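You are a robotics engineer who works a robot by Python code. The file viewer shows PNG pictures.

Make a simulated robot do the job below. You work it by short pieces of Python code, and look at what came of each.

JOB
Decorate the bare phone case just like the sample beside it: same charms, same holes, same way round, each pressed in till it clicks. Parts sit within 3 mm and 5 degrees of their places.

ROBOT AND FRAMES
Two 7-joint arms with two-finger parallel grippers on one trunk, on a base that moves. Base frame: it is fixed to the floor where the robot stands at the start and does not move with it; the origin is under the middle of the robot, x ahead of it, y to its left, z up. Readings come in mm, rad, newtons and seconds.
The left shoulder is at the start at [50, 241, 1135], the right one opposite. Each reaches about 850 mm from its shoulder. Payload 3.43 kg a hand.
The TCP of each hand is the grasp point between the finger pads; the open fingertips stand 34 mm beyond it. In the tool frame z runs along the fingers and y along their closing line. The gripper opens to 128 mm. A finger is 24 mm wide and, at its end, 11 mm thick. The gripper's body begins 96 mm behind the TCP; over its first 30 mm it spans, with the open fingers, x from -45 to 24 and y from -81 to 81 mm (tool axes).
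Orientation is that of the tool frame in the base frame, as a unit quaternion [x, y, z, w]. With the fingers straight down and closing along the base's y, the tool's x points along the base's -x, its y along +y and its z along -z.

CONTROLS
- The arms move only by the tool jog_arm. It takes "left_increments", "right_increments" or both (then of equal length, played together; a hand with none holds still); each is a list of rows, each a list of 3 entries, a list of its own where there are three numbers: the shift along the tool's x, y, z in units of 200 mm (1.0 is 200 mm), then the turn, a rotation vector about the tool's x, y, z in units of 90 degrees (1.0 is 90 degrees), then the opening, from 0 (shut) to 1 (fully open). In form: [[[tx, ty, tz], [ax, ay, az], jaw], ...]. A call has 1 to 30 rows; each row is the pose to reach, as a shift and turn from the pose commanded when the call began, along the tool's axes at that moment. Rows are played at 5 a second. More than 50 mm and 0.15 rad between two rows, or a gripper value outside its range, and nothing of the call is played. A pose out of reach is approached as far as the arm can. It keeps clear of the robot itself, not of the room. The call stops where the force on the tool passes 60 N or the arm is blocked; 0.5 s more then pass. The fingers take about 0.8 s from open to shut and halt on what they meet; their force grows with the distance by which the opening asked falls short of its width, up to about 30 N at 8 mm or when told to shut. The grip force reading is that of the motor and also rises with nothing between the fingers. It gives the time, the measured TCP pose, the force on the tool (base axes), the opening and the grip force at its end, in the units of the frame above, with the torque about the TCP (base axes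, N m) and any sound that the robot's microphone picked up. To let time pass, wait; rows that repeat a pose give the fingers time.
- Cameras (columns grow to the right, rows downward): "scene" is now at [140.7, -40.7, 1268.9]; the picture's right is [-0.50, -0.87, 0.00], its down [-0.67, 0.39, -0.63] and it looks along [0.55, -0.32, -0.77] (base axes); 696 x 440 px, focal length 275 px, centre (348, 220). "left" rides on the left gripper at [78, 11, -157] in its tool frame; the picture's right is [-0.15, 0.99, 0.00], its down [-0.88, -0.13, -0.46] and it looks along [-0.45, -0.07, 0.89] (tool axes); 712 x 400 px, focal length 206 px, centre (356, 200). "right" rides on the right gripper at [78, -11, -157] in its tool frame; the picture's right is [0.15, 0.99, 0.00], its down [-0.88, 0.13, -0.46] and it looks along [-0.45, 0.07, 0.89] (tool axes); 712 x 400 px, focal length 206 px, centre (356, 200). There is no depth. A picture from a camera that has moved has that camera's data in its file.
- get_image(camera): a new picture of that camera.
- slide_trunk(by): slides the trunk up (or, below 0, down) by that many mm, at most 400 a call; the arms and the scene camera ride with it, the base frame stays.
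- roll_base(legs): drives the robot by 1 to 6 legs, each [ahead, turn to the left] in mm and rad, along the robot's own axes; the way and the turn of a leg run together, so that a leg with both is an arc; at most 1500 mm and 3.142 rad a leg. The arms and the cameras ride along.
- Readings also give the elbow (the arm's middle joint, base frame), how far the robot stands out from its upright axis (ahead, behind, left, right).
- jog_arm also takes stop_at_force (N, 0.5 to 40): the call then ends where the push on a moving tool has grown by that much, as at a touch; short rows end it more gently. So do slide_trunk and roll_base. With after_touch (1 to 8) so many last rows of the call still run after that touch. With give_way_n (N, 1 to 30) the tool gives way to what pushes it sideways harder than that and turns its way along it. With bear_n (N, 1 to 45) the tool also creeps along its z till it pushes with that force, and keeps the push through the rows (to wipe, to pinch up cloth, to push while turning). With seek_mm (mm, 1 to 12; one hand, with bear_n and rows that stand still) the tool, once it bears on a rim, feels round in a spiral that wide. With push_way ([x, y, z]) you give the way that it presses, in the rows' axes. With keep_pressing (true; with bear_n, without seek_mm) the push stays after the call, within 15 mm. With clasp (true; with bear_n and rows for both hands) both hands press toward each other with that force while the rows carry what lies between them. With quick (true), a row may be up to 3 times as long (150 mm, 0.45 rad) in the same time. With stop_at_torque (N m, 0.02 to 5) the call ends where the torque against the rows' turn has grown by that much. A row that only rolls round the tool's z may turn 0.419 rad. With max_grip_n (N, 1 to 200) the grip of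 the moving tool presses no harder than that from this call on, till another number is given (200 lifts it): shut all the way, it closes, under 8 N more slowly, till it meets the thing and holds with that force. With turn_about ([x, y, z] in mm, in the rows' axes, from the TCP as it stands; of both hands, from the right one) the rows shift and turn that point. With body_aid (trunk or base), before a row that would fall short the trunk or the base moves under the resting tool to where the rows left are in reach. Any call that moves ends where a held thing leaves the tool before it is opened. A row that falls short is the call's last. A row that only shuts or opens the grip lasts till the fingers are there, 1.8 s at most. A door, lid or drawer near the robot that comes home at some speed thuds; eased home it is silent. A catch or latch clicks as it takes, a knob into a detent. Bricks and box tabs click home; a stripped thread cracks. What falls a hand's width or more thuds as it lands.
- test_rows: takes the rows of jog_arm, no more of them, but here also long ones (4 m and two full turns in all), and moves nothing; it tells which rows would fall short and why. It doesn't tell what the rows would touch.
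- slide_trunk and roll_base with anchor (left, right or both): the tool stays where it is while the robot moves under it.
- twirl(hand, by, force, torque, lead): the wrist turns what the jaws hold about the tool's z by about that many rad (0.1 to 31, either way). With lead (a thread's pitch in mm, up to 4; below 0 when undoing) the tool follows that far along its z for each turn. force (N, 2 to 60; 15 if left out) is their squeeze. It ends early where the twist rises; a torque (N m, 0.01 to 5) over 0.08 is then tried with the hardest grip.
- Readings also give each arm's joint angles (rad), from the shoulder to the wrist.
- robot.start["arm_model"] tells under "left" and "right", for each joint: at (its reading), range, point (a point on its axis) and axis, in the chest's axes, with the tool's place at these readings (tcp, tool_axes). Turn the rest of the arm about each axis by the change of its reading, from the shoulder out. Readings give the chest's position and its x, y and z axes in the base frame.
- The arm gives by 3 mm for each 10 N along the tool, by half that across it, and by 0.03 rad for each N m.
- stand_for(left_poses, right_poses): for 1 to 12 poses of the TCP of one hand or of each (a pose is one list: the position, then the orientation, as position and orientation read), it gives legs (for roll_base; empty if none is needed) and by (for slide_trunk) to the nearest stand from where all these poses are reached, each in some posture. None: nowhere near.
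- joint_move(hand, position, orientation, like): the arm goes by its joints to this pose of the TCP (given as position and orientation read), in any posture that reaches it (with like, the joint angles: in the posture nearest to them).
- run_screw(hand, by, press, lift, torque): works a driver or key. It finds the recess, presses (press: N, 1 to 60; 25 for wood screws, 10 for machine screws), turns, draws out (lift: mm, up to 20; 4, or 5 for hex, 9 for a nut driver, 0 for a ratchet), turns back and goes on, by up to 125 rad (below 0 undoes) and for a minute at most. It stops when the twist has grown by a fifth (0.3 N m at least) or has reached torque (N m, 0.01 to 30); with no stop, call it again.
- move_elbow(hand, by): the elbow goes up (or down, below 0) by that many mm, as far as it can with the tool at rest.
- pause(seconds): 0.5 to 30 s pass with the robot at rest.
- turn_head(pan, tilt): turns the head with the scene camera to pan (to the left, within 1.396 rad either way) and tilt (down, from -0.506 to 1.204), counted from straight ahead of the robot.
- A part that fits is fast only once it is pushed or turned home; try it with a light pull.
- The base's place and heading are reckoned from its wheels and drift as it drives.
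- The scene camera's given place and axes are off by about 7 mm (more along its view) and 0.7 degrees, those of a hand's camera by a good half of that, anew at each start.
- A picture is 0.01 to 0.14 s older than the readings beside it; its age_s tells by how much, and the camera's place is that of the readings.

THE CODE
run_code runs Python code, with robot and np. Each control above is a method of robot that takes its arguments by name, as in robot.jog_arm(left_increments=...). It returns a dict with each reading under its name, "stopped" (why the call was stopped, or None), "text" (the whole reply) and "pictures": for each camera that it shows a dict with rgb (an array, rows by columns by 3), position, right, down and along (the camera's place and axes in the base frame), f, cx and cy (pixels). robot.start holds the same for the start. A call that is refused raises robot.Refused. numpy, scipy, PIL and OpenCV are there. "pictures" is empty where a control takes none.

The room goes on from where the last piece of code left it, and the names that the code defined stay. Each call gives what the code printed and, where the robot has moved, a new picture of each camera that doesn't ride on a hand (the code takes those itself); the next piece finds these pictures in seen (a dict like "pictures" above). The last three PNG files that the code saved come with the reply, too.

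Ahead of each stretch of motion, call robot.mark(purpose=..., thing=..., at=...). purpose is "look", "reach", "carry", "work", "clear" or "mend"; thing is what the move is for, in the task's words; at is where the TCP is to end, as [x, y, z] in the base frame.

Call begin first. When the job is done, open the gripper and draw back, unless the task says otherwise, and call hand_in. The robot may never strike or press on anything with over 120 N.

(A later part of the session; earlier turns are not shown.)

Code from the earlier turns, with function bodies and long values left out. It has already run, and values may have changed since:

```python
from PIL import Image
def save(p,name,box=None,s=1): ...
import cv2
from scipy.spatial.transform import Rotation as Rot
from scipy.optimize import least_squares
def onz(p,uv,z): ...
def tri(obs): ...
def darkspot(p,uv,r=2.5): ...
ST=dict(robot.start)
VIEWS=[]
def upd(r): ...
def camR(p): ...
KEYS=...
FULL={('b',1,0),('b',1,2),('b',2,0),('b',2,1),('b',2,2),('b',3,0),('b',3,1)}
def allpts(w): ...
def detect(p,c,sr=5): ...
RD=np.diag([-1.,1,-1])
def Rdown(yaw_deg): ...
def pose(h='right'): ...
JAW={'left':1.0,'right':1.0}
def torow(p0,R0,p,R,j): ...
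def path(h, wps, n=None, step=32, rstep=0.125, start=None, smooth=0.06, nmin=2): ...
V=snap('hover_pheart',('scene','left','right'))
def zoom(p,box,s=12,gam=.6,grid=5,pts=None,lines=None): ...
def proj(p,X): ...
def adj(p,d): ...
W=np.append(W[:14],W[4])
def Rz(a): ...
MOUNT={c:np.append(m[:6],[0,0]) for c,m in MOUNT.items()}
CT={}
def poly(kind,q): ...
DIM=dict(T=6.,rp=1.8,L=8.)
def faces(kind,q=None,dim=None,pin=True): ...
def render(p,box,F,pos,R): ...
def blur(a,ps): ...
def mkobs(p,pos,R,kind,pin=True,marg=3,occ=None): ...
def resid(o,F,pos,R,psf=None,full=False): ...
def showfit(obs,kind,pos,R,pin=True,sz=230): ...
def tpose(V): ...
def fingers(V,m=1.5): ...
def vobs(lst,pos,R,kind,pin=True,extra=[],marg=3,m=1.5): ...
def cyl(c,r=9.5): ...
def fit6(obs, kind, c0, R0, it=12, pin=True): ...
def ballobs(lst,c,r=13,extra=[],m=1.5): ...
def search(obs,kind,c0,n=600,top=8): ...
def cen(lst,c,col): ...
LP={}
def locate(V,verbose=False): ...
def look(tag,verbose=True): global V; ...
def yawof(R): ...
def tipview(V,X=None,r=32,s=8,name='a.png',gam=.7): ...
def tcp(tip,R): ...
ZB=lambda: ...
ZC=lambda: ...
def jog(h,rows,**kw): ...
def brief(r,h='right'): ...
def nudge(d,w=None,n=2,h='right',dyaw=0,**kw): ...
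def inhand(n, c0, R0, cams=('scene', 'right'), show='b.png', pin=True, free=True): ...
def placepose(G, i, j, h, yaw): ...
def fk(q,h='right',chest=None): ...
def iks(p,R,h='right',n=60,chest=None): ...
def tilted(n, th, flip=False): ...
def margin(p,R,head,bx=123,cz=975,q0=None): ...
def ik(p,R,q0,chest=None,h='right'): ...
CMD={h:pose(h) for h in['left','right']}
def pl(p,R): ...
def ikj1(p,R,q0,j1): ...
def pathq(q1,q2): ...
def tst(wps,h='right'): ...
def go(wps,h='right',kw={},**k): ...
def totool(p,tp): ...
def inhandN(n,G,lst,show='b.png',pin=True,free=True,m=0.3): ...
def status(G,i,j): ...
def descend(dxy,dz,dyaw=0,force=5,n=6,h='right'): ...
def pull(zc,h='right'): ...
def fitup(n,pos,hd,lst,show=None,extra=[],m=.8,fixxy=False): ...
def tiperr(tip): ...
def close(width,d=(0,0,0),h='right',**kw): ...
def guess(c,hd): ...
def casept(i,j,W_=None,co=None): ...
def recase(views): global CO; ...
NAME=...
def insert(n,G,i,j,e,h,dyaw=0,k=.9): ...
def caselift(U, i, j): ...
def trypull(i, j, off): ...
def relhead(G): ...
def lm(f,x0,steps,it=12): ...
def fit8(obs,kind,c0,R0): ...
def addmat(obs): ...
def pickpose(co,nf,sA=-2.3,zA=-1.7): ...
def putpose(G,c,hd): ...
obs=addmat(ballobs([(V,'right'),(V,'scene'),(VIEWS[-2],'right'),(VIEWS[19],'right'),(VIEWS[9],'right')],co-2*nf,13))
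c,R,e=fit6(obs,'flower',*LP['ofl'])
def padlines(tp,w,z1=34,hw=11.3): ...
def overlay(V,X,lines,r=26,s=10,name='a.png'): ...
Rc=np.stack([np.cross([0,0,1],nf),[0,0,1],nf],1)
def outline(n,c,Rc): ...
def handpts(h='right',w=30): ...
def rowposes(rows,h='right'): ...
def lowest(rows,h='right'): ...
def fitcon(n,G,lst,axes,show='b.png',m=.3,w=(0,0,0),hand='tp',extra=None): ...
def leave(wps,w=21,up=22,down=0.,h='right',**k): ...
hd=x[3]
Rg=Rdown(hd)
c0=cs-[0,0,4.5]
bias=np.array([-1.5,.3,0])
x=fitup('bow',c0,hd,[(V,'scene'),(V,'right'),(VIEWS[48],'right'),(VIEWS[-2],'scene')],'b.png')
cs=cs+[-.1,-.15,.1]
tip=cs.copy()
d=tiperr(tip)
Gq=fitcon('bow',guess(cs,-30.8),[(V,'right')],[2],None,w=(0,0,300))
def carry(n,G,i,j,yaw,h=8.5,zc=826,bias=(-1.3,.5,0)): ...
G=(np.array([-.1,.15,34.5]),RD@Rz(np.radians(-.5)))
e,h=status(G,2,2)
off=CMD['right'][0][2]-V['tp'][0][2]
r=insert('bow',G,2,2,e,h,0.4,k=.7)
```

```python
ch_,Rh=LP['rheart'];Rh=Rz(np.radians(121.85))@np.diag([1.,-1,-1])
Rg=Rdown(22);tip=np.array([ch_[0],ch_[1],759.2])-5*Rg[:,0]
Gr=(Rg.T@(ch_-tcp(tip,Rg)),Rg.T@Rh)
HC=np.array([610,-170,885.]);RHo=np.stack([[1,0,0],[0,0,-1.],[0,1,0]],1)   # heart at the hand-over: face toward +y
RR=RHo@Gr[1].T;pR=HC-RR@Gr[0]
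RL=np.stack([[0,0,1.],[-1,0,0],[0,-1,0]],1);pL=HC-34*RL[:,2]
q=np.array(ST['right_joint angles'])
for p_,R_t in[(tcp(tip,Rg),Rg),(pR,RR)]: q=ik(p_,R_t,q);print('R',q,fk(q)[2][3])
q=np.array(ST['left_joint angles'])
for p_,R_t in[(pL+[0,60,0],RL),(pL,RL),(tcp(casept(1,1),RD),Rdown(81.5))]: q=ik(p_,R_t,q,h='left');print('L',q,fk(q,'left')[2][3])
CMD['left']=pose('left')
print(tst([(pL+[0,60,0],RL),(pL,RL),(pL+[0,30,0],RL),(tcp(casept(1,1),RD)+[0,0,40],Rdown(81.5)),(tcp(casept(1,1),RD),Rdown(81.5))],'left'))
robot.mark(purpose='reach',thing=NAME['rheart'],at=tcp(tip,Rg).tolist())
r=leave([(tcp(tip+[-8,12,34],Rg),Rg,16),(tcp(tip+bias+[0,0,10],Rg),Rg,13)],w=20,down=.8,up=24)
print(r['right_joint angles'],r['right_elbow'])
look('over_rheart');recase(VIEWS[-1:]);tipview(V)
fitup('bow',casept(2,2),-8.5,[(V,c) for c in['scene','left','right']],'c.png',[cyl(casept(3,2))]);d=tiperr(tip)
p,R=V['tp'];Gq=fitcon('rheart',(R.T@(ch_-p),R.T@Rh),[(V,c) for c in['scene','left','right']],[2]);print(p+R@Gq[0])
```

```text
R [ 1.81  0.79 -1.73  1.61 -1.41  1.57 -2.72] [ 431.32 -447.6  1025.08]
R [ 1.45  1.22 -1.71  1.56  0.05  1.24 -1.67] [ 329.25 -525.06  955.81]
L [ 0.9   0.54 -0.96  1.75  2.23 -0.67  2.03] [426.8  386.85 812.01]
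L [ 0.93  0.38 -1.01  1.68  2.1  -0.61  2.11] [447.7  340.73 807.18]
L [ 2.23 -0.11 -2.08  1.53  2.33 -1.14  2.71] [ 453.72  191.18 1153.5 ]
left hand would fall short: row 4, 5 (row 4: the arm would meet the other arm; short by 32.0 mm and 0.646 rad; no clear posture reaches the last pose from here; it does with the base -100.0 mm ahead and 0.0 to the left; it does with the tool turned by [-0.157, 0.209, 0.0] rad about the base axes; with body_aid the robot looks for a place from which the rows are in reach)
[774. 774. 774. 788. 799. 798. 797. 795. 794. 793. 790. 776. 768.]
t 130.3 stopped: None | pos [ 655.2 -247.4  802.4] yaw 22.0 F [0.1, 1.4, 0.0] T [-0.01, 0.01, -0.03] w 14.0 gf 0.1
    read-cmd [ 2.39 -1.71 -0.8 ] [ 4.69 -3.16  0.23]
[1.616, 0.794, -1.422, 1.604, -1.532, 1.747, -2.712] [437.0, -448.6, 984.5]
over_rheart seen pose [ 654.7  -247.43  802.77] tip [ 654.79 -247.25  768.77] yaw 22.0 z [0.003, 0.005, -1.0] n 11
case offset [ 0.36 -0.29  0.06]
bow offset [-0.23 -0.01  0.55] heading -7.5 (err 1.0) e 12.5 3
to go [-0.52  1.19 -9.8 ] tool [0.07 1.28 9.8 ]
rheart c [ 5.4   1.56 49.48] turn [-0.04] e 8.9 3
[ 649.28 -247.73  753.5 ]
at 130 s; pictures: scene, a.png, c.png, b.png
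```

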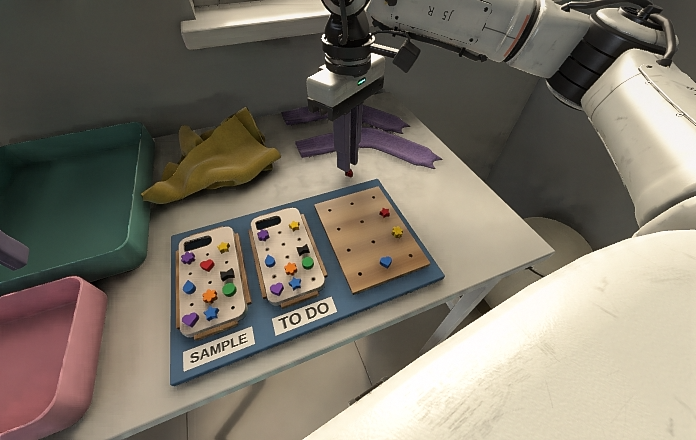

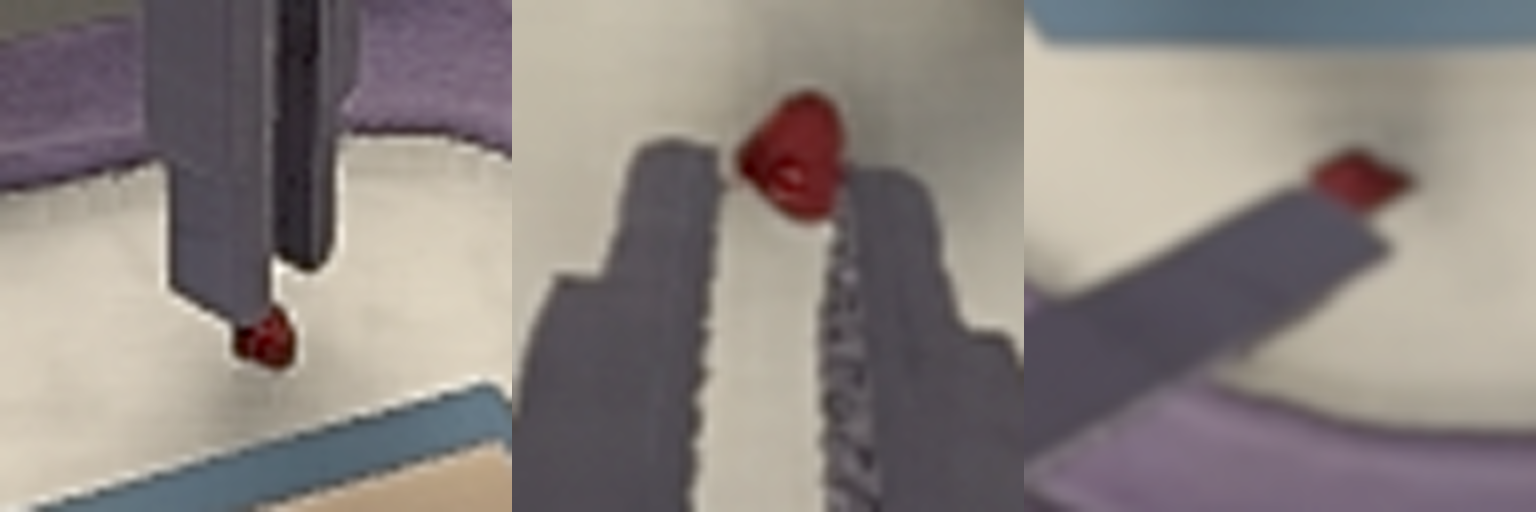

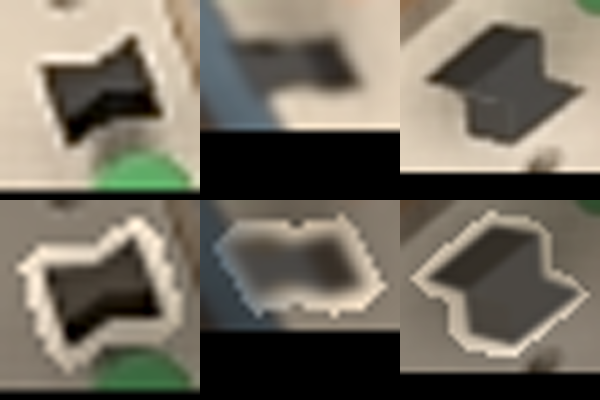

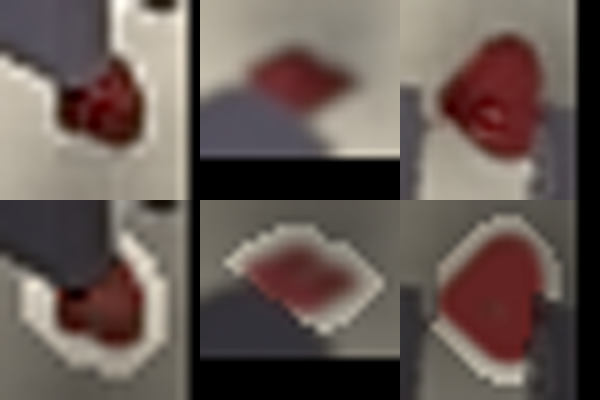

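```python
ch_=np.array([649.4,-247.78,753.45]);tip=np.array([ch_[0],ch_[1],759.1])-5.5*Rg[:,0];d=tiperr(tip)
p,R=CMD['right'];r=jog('right',[torow(p,R,p+d*[.75,.75,f],R,9/128) for f in(.35,.7,.98)],stop_at_force=4)
look('at_pin');d=tiperr(tip);tipview(V,name='c.png')
if np.abs(d).max()<1.3:
    p,R=CMD['right'];r=jog('right',[torow(p,R,p+d*.5,R,w/128) for w in(5,0)])
    look('grip_pin');p,R=V['tp'];Gr=(R.T@(ch_-p),R.T@Rh);print(Gr[0]);Gq=fitcon('rheart',Gr,[(V,c) for c in['scene','left','right']],[0,1,2]);tipview(V)
```

```text
to go [-0.33  1.46 -9.9 ] tool [-0.21  1.46  9.9 ]
t 131.3 stopped: None | pos [ 654.8 -246.1  795.7] yaw 22.0 F [0.3, -0.5, -0.2] T [0.01, 0.04, 0.0] w 9.6 gf 0.0
    read-cmd [ 2.24 -1.5   2.2 ] [ 2.73 -3.54  0.23]
at_pin seen pose [ 655.18 -245.65  794.51] tip [ 655.25 -245.65  760.51] yaw 22.1 z [0.002, 0.0, -1.0] n 12
to go [-0.75 -0.07 -1.41] tool [0.73 0.22 1.41]
at 131 s; pictures: scene, c.png
```

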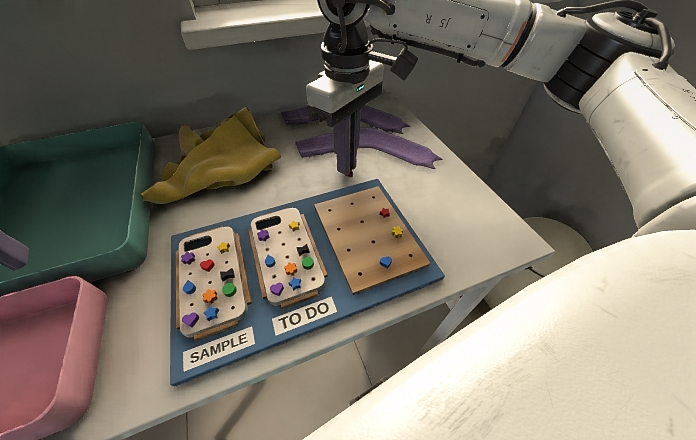

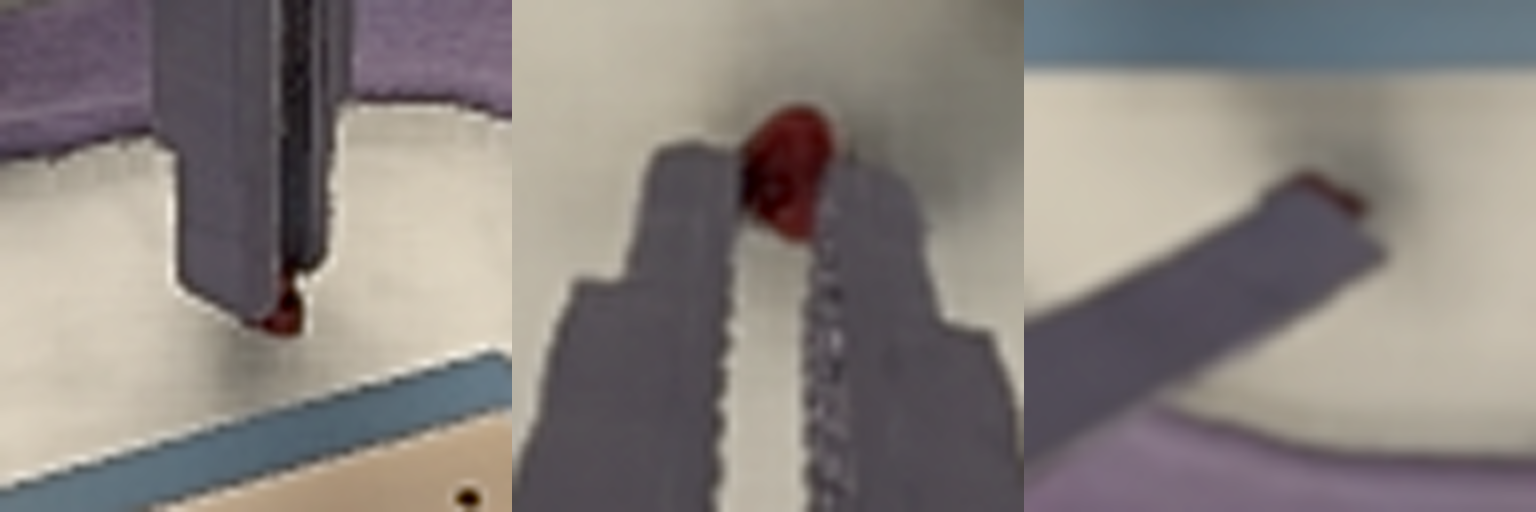

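```python
p,R=CMD['right'];r=jog('right',[torow(p,R,p+d*[.5,.5,.6],R,w/128) for w in(6,0)])
look('grip_pin');p,R=V['tp'];Gr=(R.T@(ch_-p),R.T@Rh);print(Gr[0]);Gq=fitcon('rheart',Gr,[(V,c) for c in['scene','left','right']],[0,1,2]);tipview(V)
```

```text
t 132.3 stopped: None | pos [ 654.4 -246.6  793.8] yaw 22.0 F [0.2, 1.1, 1.1] T [0.03, 0.0, -0.01] w 3.0 gf 30.2
    read-cmd [ 2.22 -1.97  1.15] [ 4.69 -3.16  0.23]
grip_pin seen pose [ 653.67 -245.89  793.72] tip [ 653.77 -245.87  759.72] yaw 22.0 z [0.003, 0.001, -1.0] n 13
[ 4.79 -0.13 40.26]
rheart c [ 4.24 -0.1  40.59] turn [ 1.83 -0.32  2.74] e 6.5 3
at 132 s; pictures: scene, b.png, a.png
```

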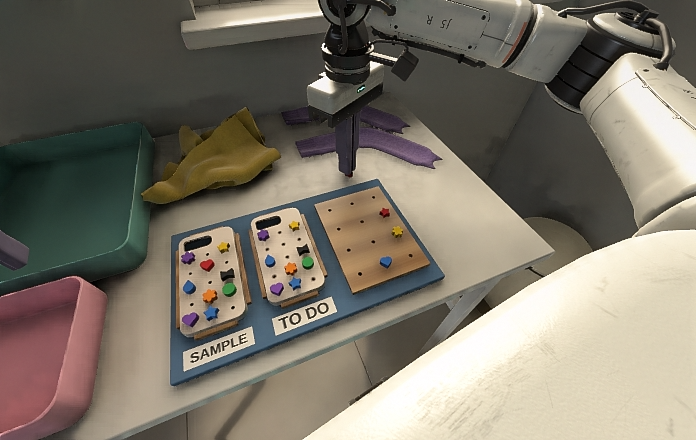

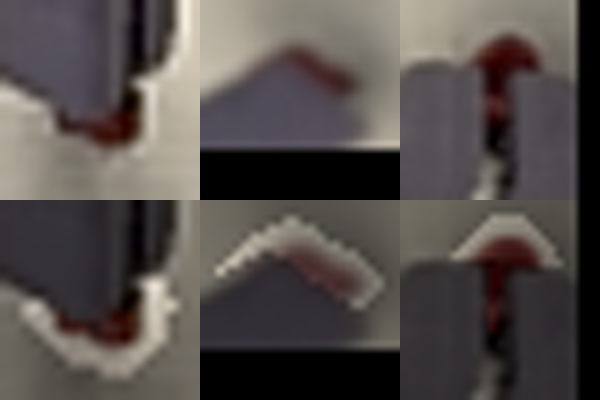

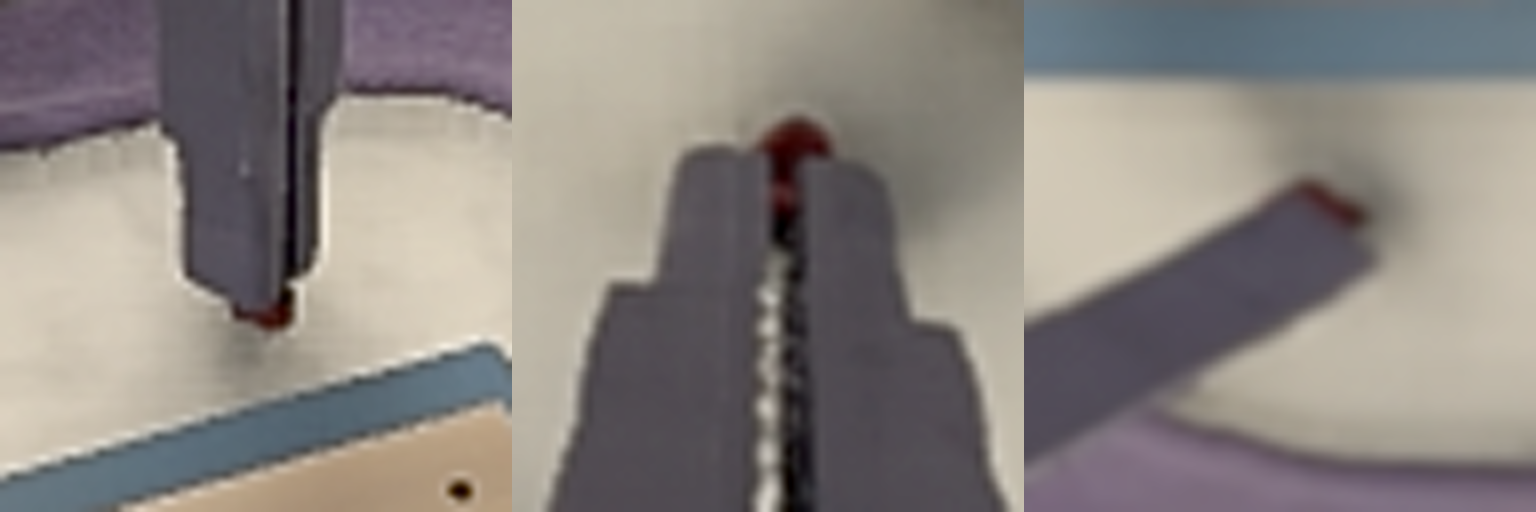

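```python
Gr=(np.array([4.5,0,40.4]),Gr[1])
HC=np.array([610,-170,890.]);RR=RHo@Gr[1].T;pR=HC-RR@Gr[0];pL=HC-34*RL[:,2]
robot.mark(purpose='carry',thing=NAME['rheart'],at=pR.tolist())
r=nudge([-2,3,16],n=2)
look('lift_pin');fitcon('rheart',Gr,[(V,c) for c in['scene','left','right']],[0,1,2]);tipview(V)
U=VIEWS[3]
print('pink',tri([(U['c_left'],(318,208)),(U['c_scene'],(88,260))]),tri([(U['c_left'],(311,95)),(VIEWS[0]['c_scene'],(152,325)),(VIEWS[0]['c_left'],(428,135))]))
print('green',tri([(U['c_left'],(297,226)),(U['c_scene'],(138,229)),(VIEWS[2]['c_left'],(100+1275/4,60+560/4))]))
save(V['left'],'c.png',(250,140,470,240),7)
```

```text
t 133.0 stopped: None | pos [ 651.5 -242.3  807.9] yaw 22.0 F [0.1, 0.3, -0.8] T [0.0, -0.04, -0.01] w 3.0 gf 29.7
    read-cmd [ 1.32 -0.67 -0.75] [ 5.07 -5.12  0.23]
lift_pin seen pose [ 651.78 -242.1   809.07] tip [ 651.9  -242.07  775.07] yaw 22.0 z [0.004, 0.001, -1.0] n 14
rheart c [ 4.35 -0.   40.43] turn [-1.9   2.92 -1.81] e 6.8 3
pink (array([608.08, 164.77, 791.44]), [array([ 0.41, -1.17]), array([ 0.19, -1.41])]) (array([460.12, 184.4 , 768.33]), [array([-1.75,  2.12]), array([-1.72,  2.6 ]), array([-0.3 ,  0.56])])
green (array([646.52, 115.12, 775.24]), [array([-0.23, -0.3 ]), array([-3.82,  2.27]), array([-3.18,  1.86])])
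at 133 s; pictures: scene, b.png, a.png, c.png
```

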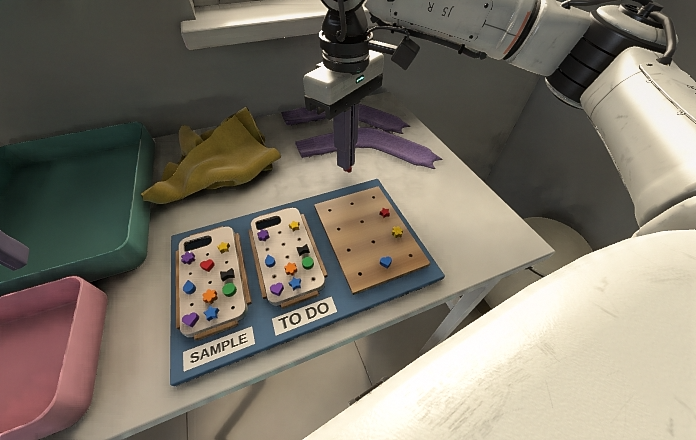

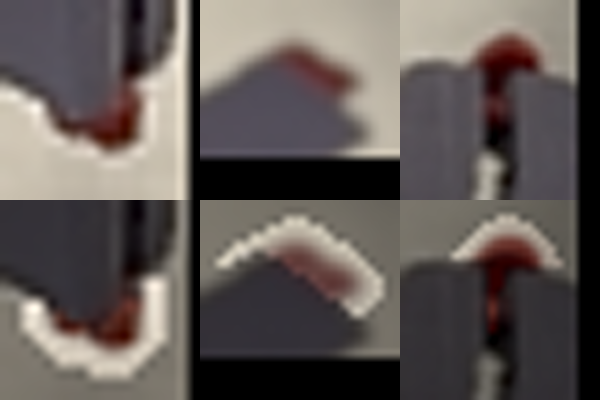

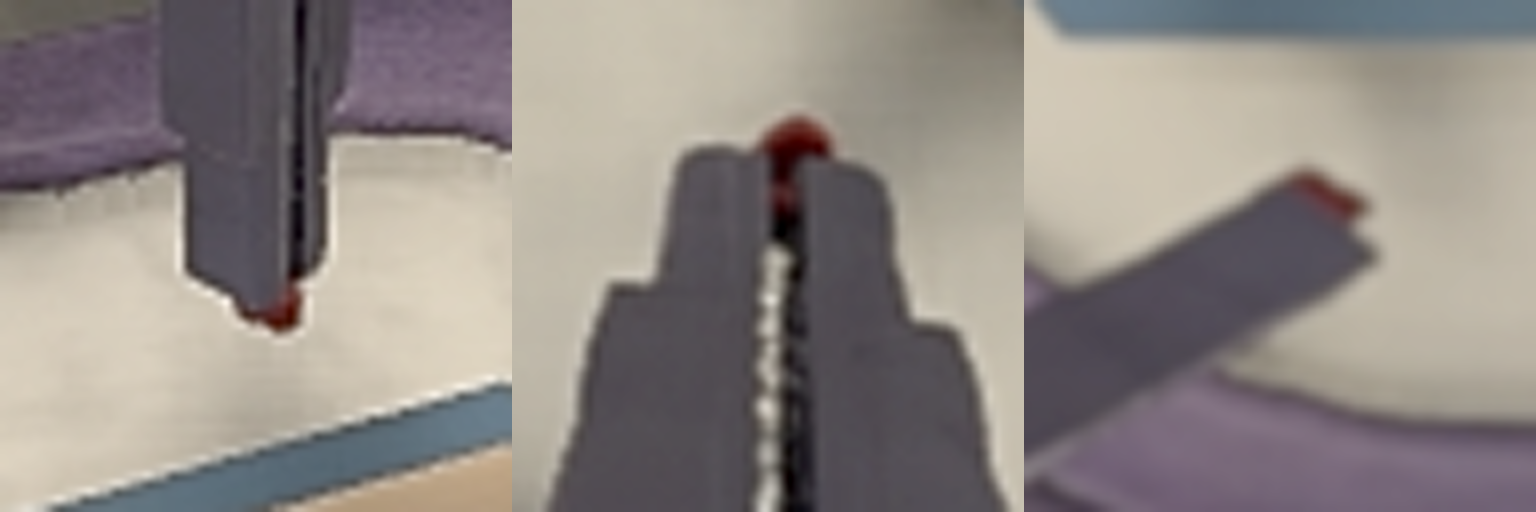

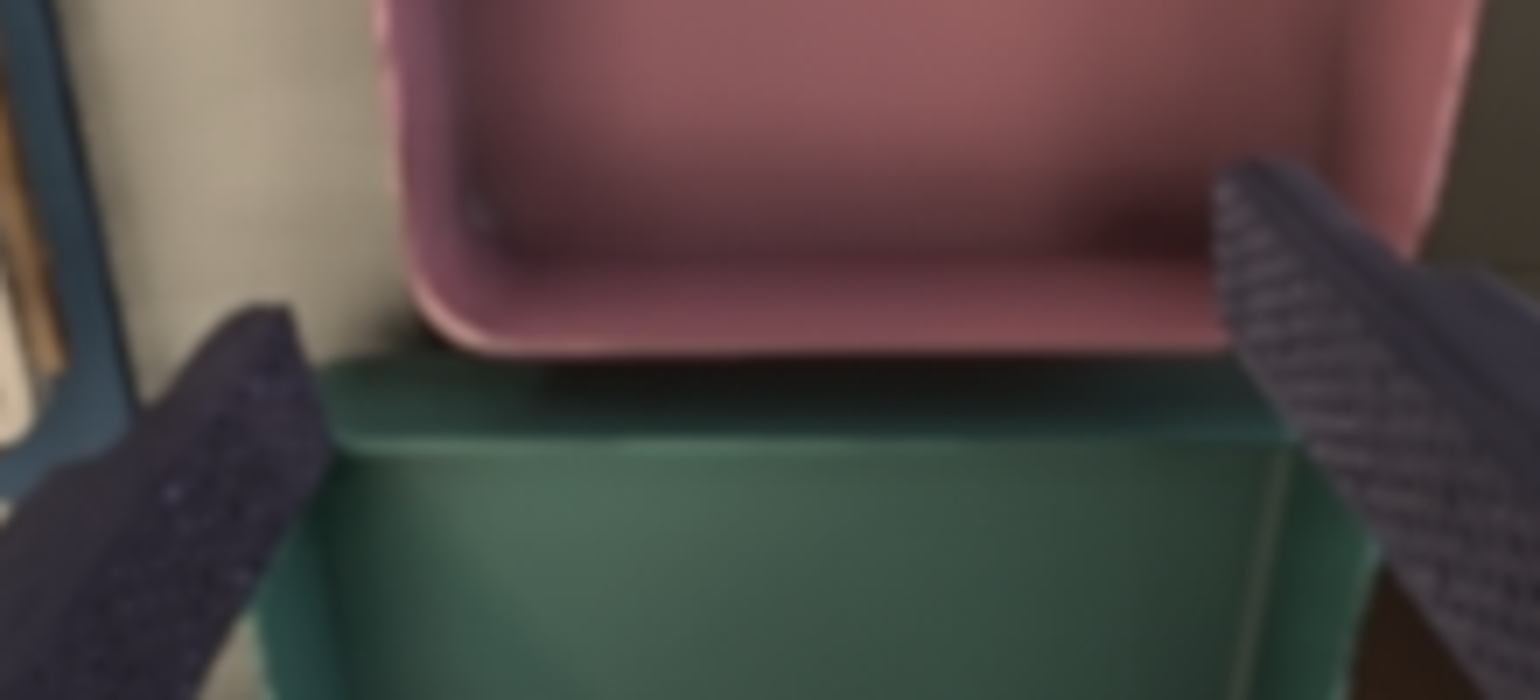

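```python
def jog2(rl,rr,**kw):
    t=robot.test_rows(left_increments=rl,right_increments=rr)['text']
    if not t.startswith('every'): raise RuntimeError(t)
    r=upd(robot.jog_arm(left_increments=rl,right_increments=rr,**kw))
    for h,rows in[('left',rl),('right',rr)]:
        JAW[h]=rows[-1][2];CMD[h]=pose(h) if r['stopped'] else rowposes(rows,h)[-1];brief(r,h);print('   ',h,r[h+'_joint angles'],r[h+'_elbow'],'read-cmd',pose(h)[0]-CMD[h][0])
    return r
TX=Rot.from_rotvec([np.radians(8),0,0]).as_matrix()
HC=np.array([610,-170,900.]);RHo2=TX@RHo;RL2=TX@RL;RR=RHo2@Gr[1].T;pR=HC-RR@Gr[0];pL=HC-34*RL2[:,2];print(RL2[:,2],RR[:,2])
def part(h,p,R,f):
    p0,R0=CMD[h];return p0+(p-p0)*f,R0@Rot.from_rotvec(Rot.from_matrix(R0.T@R).as_rotvec()*f).as_matrix()
pL0=pL-25*RL2[:,2]
rl=path('left',[part('left',pL0,RL2,.65)+(40,)],start=CMD['left'],n=14);rr=path('right',[part('right',pR,RR,.65)],start=CMD['right'],n=14)
print(lowest(rl,'left'),lowest(rr))
r=jog2(rl,rr)
look('way_ho');tipview(V,V['tp'][0]+40*V['tp'][1][:,2])
```

```text
[ 0.   -0.99 -0.14] [-0.    0.99  0.14]
[[ 874.  872.  871.  869.  868.  868.  867.  867.  868.  869.  870.  871.  872.  873.]
 [1003.  995.  987.  979.  970.  961.  952.  944.  935.  927.  919.  912.  907.  905.]] [[774. 776. 778. 781. 785. 789. 793. 798. 804. 810. 816. 823. 829. 831.]
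 [902. 896. 890. 883. 875. 868. 861. 854. 847. 841. 836. 832. 830. 829.]]
t 136.6 stopped: None | pos [601.9   8.8 909.8] yaw 60.1 F [-0.6, -0.3, 0.2] T [0.01, 0.03, -0.01] w 38.9 gf 0.0
    left [1.607, 0.653, -1.422, 1.546, 2.442, -1.216, 1.717] [466.1, 412.8, 986.8] read-cmd [ 2.64 -0.86  0.82]
t 136.6 stopped: None | pos [ 625.6 -222.4  862.1] yaw -54.8 F [0.2, -0.9, 0.9] T [-0.01, 0.02, -0.01] w 3.0 gf 30.3
    right [1.367, 0.794, -1.293, 0.991, -0.541, 1.888, -1.983] [433.1, -447.7, 934.0] read-cmd [ 2.   -1.71  0.51]
way_ho seen pose [ 626.33 -222.64  860.93] tip [ 610.88 -194.55  849.58] yaw -54.7 z [-0.454, 0.826, -0.334] n 9
at 137 s; pictures: scene, a.png
```

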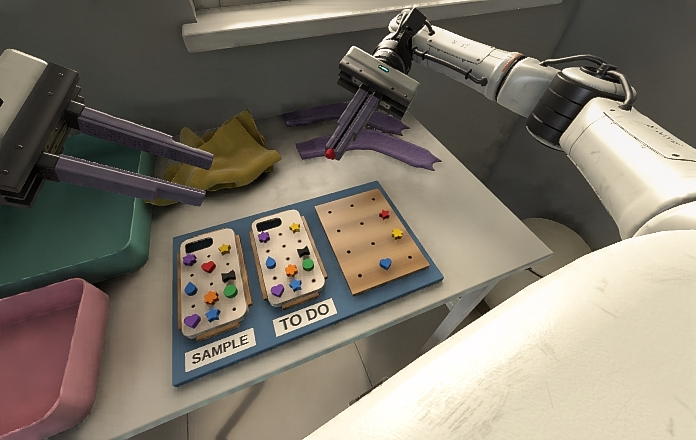

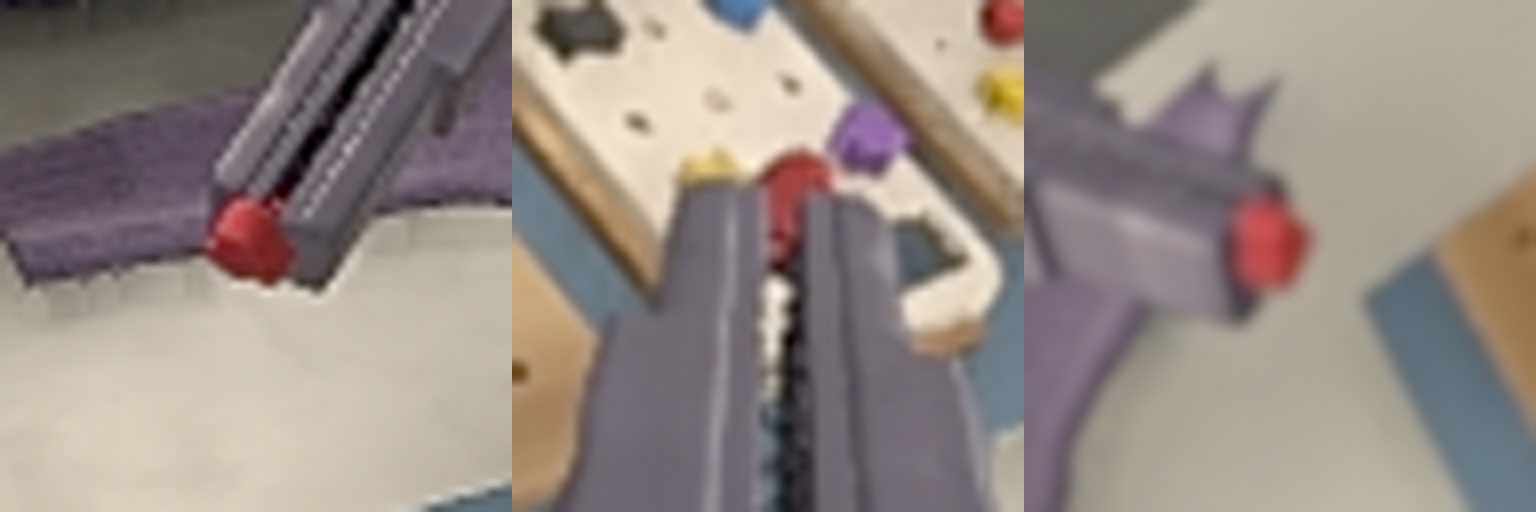

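```python
rl=path('left',[(pL0,RL2,27)],start=CMD['left'],n=9);rr=path('right',[(pR,RR)],start=CMD['right'],n=9)
print(lowest(rl,'left'),lowest(rr))
r=jog2(rl,rr)
look('pre_ho');locate(V,True)
def lpose(V):
    ct=adj(CT['left'],MOUNT['left']);R=camR(V['c_left'])@camR(ct).T
    return V['c_left']['position']-R@ct['position']+R@LOFF,R
LOFF=np.zeros(3)
V['lp']=lpose(V);p,R=V['tp'];print(V['lp'],p+R@Gr[0])
overlay(V,p+R@Gr[0]+[0,12,0],padlines(V['lp'],r['left_gripper_width'])+outline('rheart',p+R@Gr[0],R@Gr[1]),r=33,s=8)
Image.fromarray(zoom(V['left'],(325,150,395,210),16)).save('b.png')
Image.fromarray(np.hstack([zoom(VIEWS[2]['left'],(275,172,310,215),16),zoom(VIEWS[2]['left'],(410,152,445,195),16)])).save('c.png')
print(tst([(pL,RL2)],'left'))
```

```text
[[874. 876. 878. 880. 883. 886. 888. 891. 891.]
 [902. 897. 892. 887. 884. 881. 879. 870. 867.]] [[834. 842. 849. 856. 864. 870. 872. 873. 874.]
 [829. 828. 828. 824. 813. 802. 790. 784. 781.]]
t 138.9 stopped: None | pos [ 610.1 -111.4  908.2] yaw 90.3 F [0.3, 0.8, -0.1] T [0.03, 0.01, -0.01] w 28.7 gf 0.0
    left [1.346, 0.564, -1.391, 1.754, 2.45, -0.459, 2.073] [470.1, 391.8, 913.0] read-cmd [ 0.1   0.17 -0.01]
t 138.9 stopped: None | pos [ 611.7 -210.2  889.8] yaw -88.0 F [-0.3, -0.5, 0.9] T [0.01, -0.04, 0.02] w 3.0 gf 30.0
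    right [1.025, 1.175, -1.213, 1.524, -0.002, 1.283, -1.611] [326.2, -518.0, 907.4] read-cmd [ 2.42 -0.78 -0.3 ]
pre_ho seen pose [ 611.03 -209.99  888.81] tip [ 610.72 -176.31  893.5 ] yaw -88.1 z [-0.009, 0.99, 0.138] n 1
scene 22 [ 0.01 -0.17 -0.   -0.14 -0.37  0.2 ]
left 0 [0. 0. 0. 0. 0. 0.]
right 1 [ 0.42  0.69 -0.05 -2.03  1.18 -0.62]
(array([ 611.19, -111.69,  906.78]), array([[-0.  , -1.  ,  0.  ],
       [-0.14, -0.  , -0.99],
       [ 0.99, -0.  , -0.14]])) [ 611.43 -170.58  898.77]
every row is in reach
at 139 s; pictures: scene, a.png, b.png, c.png
```

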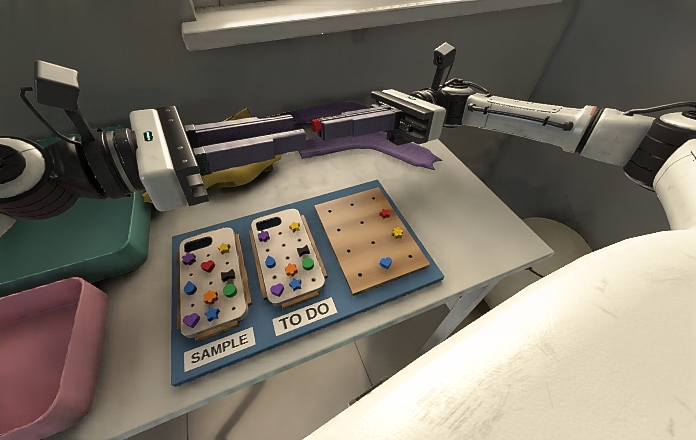

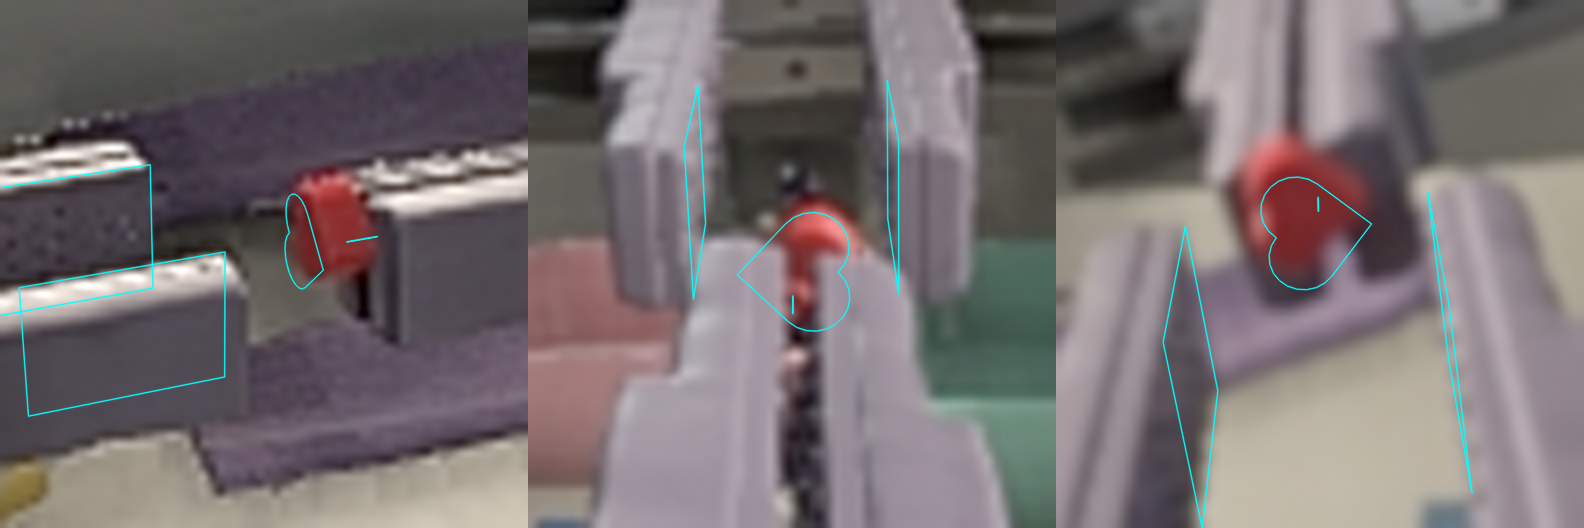

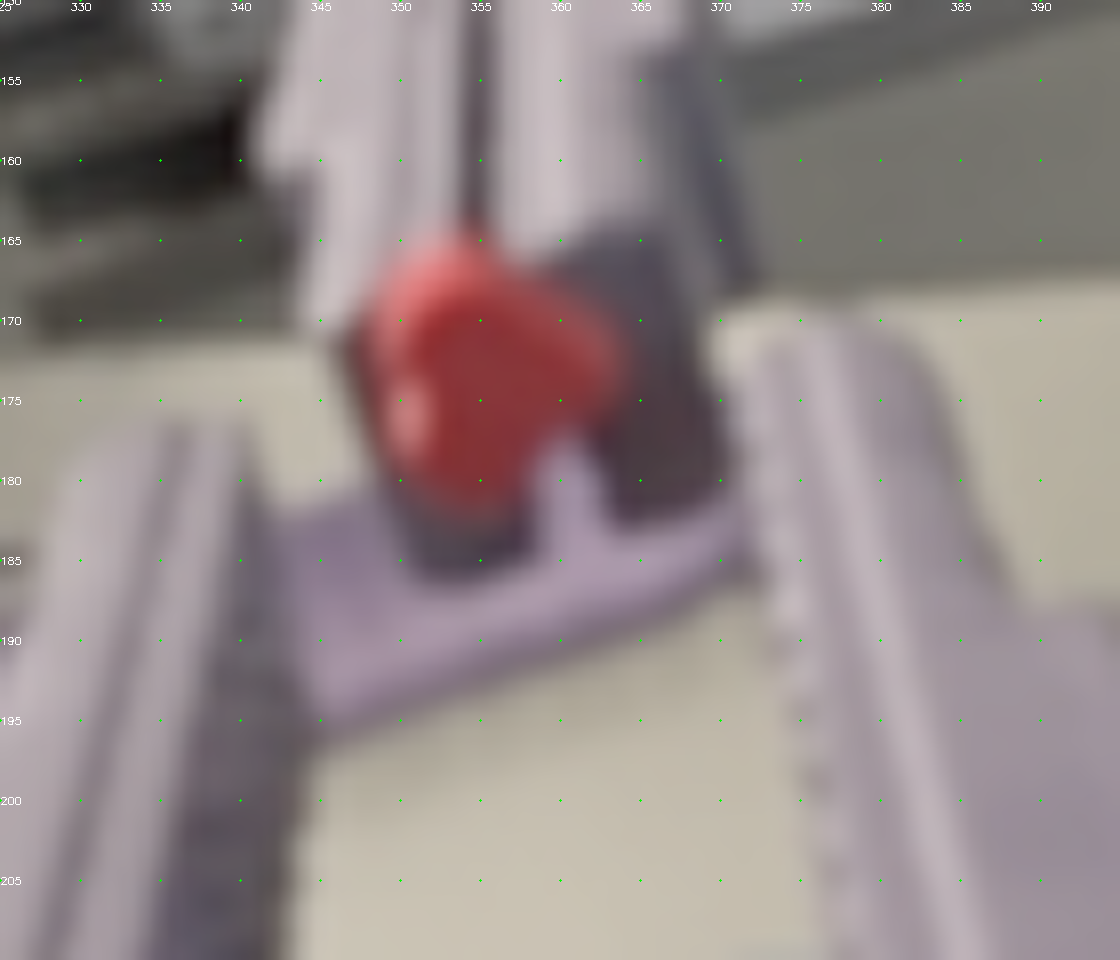

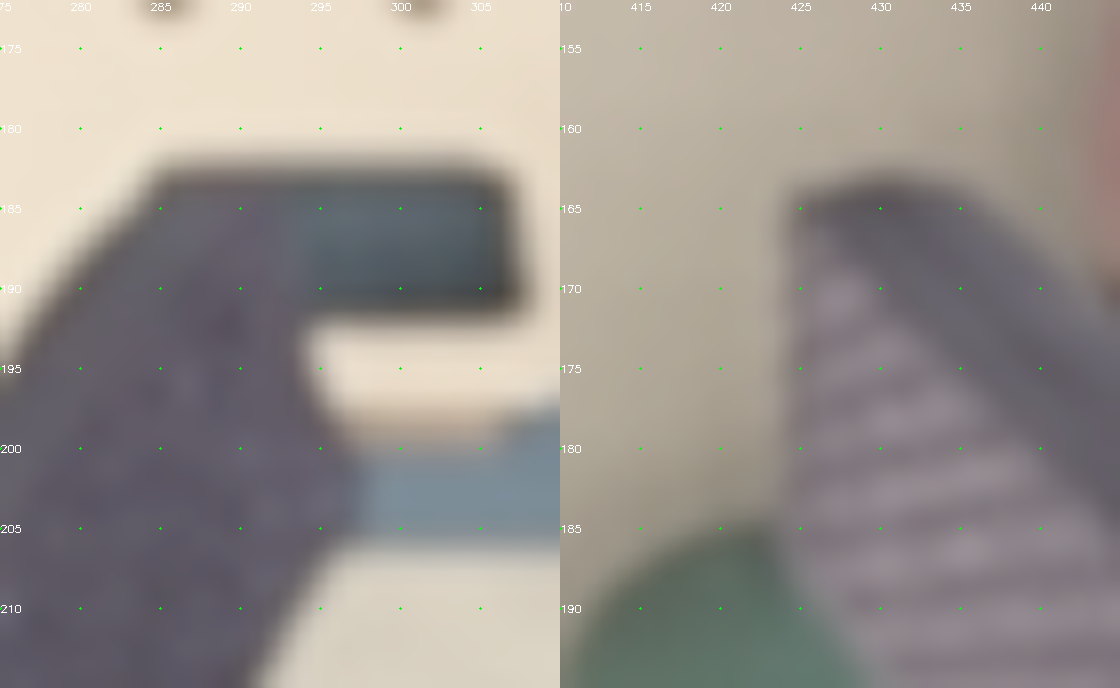

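```python
Image.fromarray(np.hstack([zoom(U['right'],(343,160,373,195),13,.7,5) for U in VIEWS[-4:]])).save('a.png')
for U in VIEWS[-2:]: fitcon('rheart',Gr,[(U,c) for c in['scene','left','right']],[0,1,2],'b.png')
ctl=adj(CT['left'],MOUNT['left'])
for uv in [(424.1,163.5),(423.8,175),(423.6,186),(291.3,183.4),(297.8,203.5),(340.3,176),(344.3,195.5),(372,171.2)]: print(uv,onz(ctl,uv,34))
Image.fromarray(np.vstack([V['right']['rgb'],V['left']['rgb']])).resize((1068,1200)).save('c.png')
```

```text
rheart c [ 4.2   0.68 40.24] turn [-1.58 -0.99 -6.  ] e 14.0 3
rheart c [ 4.71  2.23 39.55] turn [  0.39   4.07 -30.81] e 10.7 2
(424.1, 163.5) [12.2  64.98 34.  ]
(423.8, 175) [ 0.63 64.66 34.  ]
(423.6, 186) [-11.05  64.43  34.  ]
(291.3, 183.4) [ 11.33 -65.18  34.  ]
(297.8, 203.5) [-11.53 -65.07  34.  ]
(340.3, 176) [ 11.72 -15.65  34.  ]
(344.3, 195.5) [ -9.63 -15.52  34.  ]
(372, 171.2) [11.98 15.44 34.  ]
at 139 s; pictures: a.png, b.png, c.png
```

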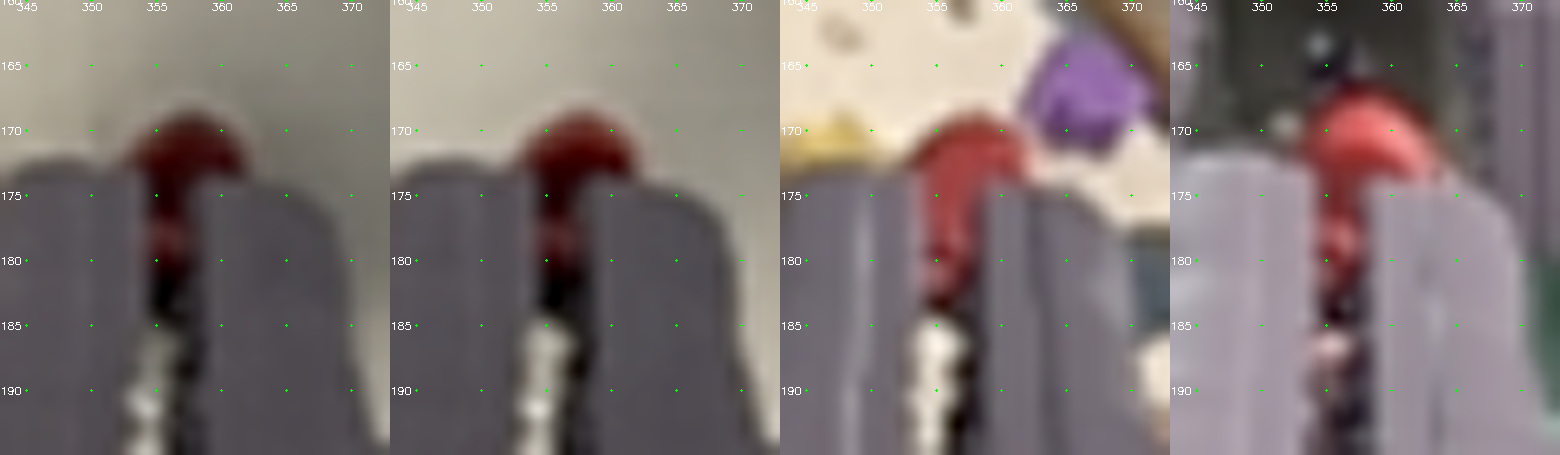

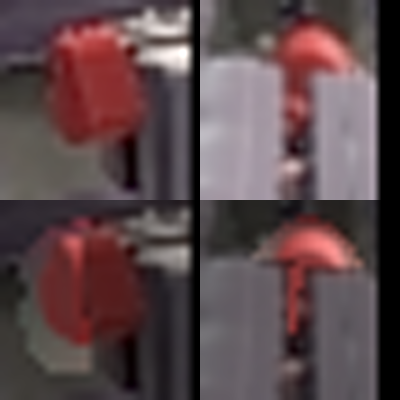

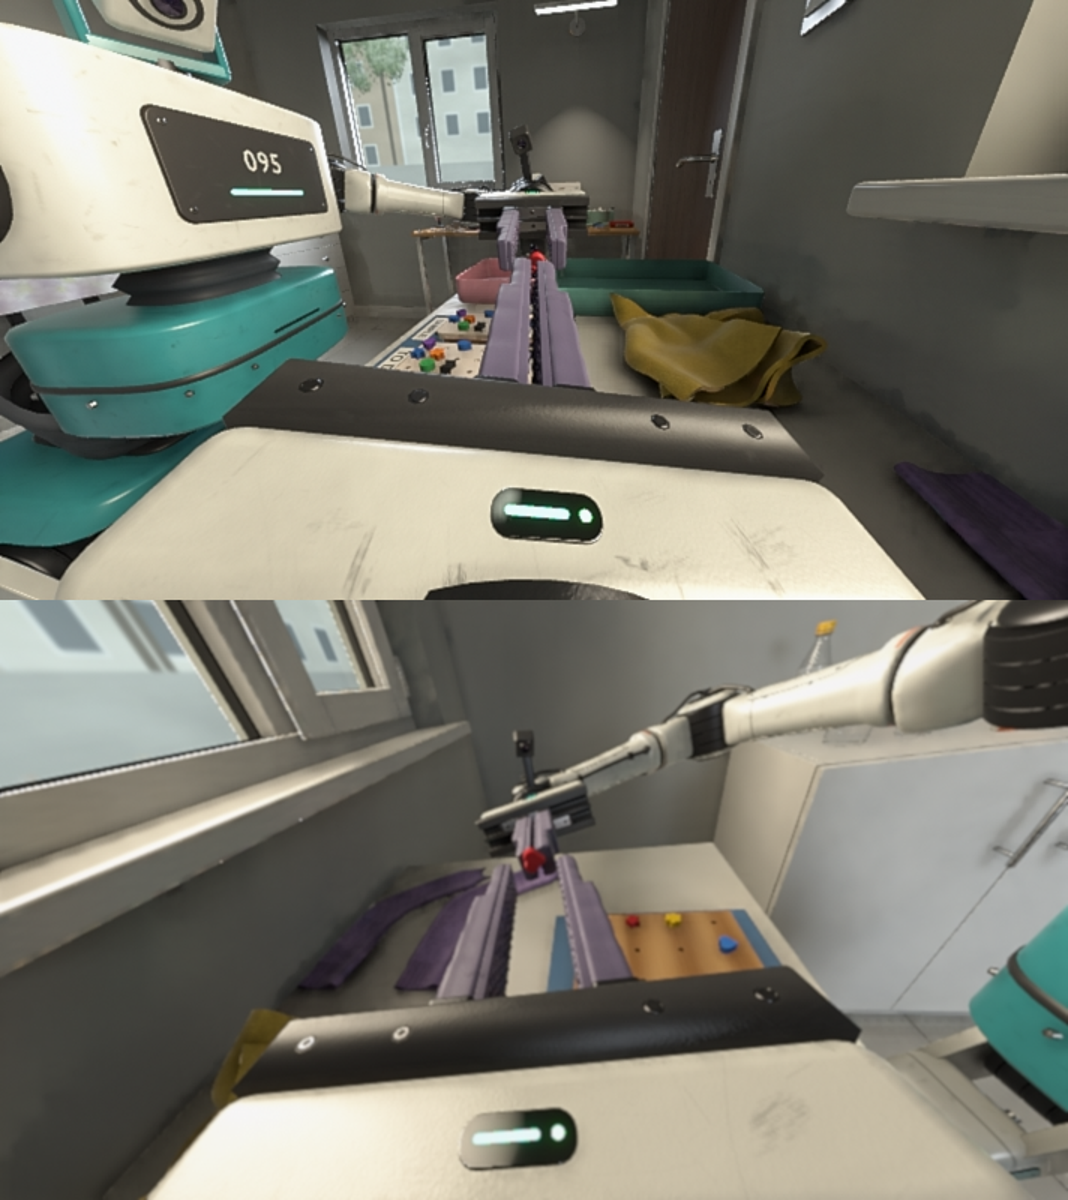

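```python
LOFF=np.array([.3,-.15,0])
def relocate(V,c,sr=5,pri=(1.5,1.5,1.5,4,4,4)):
    X=allpts(W);p=adj(V[c],MOUNT[c]);det=detect(p,c,sr);d=np.zeros(6)
    for rep in range(2):
        if not det: break
        idx=list(det);uv=np.array(list(det.values()))
        d=least_squares(lambda d:np.r_[((proj(adj(p,d),X[idx])-uv)/.1).ravel(),d/np.array(pri)],d,loss='soft_l1',f_scale=2).x
        e=np.linalg.norm(proj(adj(p,d),X[idx])-uv,axis=1);det={k:det[k] for k,ee in zip(idx,e) if ee<.5}
    V['det_'+c]=det;V['d_'+c]=d;V['c_'+c]=adj(p,d);V['c_'+c]['cam']=c;print(c,[KEYS[k] for k in det],d)
def redobs(V,cams,c,r=13,occ={}):
    out=[]
    for cam in cams:
        p=V['c_'+cam];uv=proj(p,c+Rot.random(80,random_state=0).apply([r,0,0]))
        box=[int(uv[:,0].min()-3),int(uv[:,1].min()-3),int(uv[:,0].max()+4),int(uv[:,1].max()+4)]
        im=p['f32'][box[1]:box[3],box[0]:box[2]];red=(im[...,0]-.5*im[...,1]-.5*im[...,2])[...,None];m=np.ones(red.shape[:2],bool)
        for o in occ.get(cam,[]):
            mm=np.zeros(m.shape,np.uint8);cv2.fillConvexPoly(mm,cv2.convexHull(np.round((proj(p,o)-box[:2]-.5)*16).astype(np.int32)),1,8,4);m&=mm==0
        ys,xs=np.mgrid[-1:1:m.shape[0]*1j,-1:1:m.shape[1]*1j]
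        out.append(dict(p=p,box=box,m=m,img=np.repeat(red,3,-1),B=np.stack([xs*0+1,xs,ys,xs*xs*.01,xs*ys*.01,ys*ys*.01],-1)))
    return out
relocate(V,'left');V['lp']=lpose(V)
X=allpts(W)
for k in [('b',0,2),('b',0,1),('b',1,1),('b',2,1),('b',3,2)]:
    uv=proj(V['c_left'],X[KEYS.index(k)]);print(k,darkspot(V['c_left'],uv,3.2)-uv)
p,R=V['tp'];c0=p+R@Gr[0]+[1,-1,2];obs=redobs(V,['left','scene'],c0)
c,Rc,e=fit6(obs,'heart',c0,R@Gr[1]);pl_,Rl=V['lp']
print(c,e,'turn',Rot.from_matrix((R@Gr[1]).T@Rc).as_rotvec(degrees=True),'in left tool',Rl.T@(c-pl_),Rl.T@Rc)
F=faces('heart');R0_=R@Gr[1]
x,e=lm(lambda x:np.concatenate([resid(o,F,c0+x[:3]-R0_[:,2]*DIM['T']/2,R0_@Rz(x[3])) for o in obs]),[0,0,0,0],[.2,.2,.2,.03]);print(c0+x[:3],np.degrees(x[3]),e,Rl.T@(c0+x[:3]-pl_))
Image.fromarray(showfit(obs,'heart',c-Rc[:,2]*DIM['T']/2,Rc,sz=250)).save('b.png')
overlay(V,c+[0,12,0],padlines(V['lp'],r['left_gripper_width'])+outline('rheart',c0+x[:3],R0_@Rz(x[3])),r=33,s=8)
```

```text
left [] [0. 0. 0. 0. 0. 0.]
code3:29: RuntimeWarning: invalid value encountered in scalar divide
  u=(w*(xs+.5)).sum()/w.sum(); v=(w*(ys+.5)).sum()/w.sum()
Traceback (most recent call last):
  File "code83", line 25, in <module>
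    uv=proj(V['c_left'],X[KEYS.index(k)]);print(k,darkspot(V['c_left'],uv,3.2)-uv)
                                                  ~~~~~~~~^^^^^^^^^^^^^^^^^^^^
  File "code3", line 24, in darkspot
    x0,y0=int(u),int(v); R=int(np.ceil(r))+1
          ~~~^^^
ValueError: cannot convert float NaN to integer
at 139 s; pictures: none, as the robot has not moved
```

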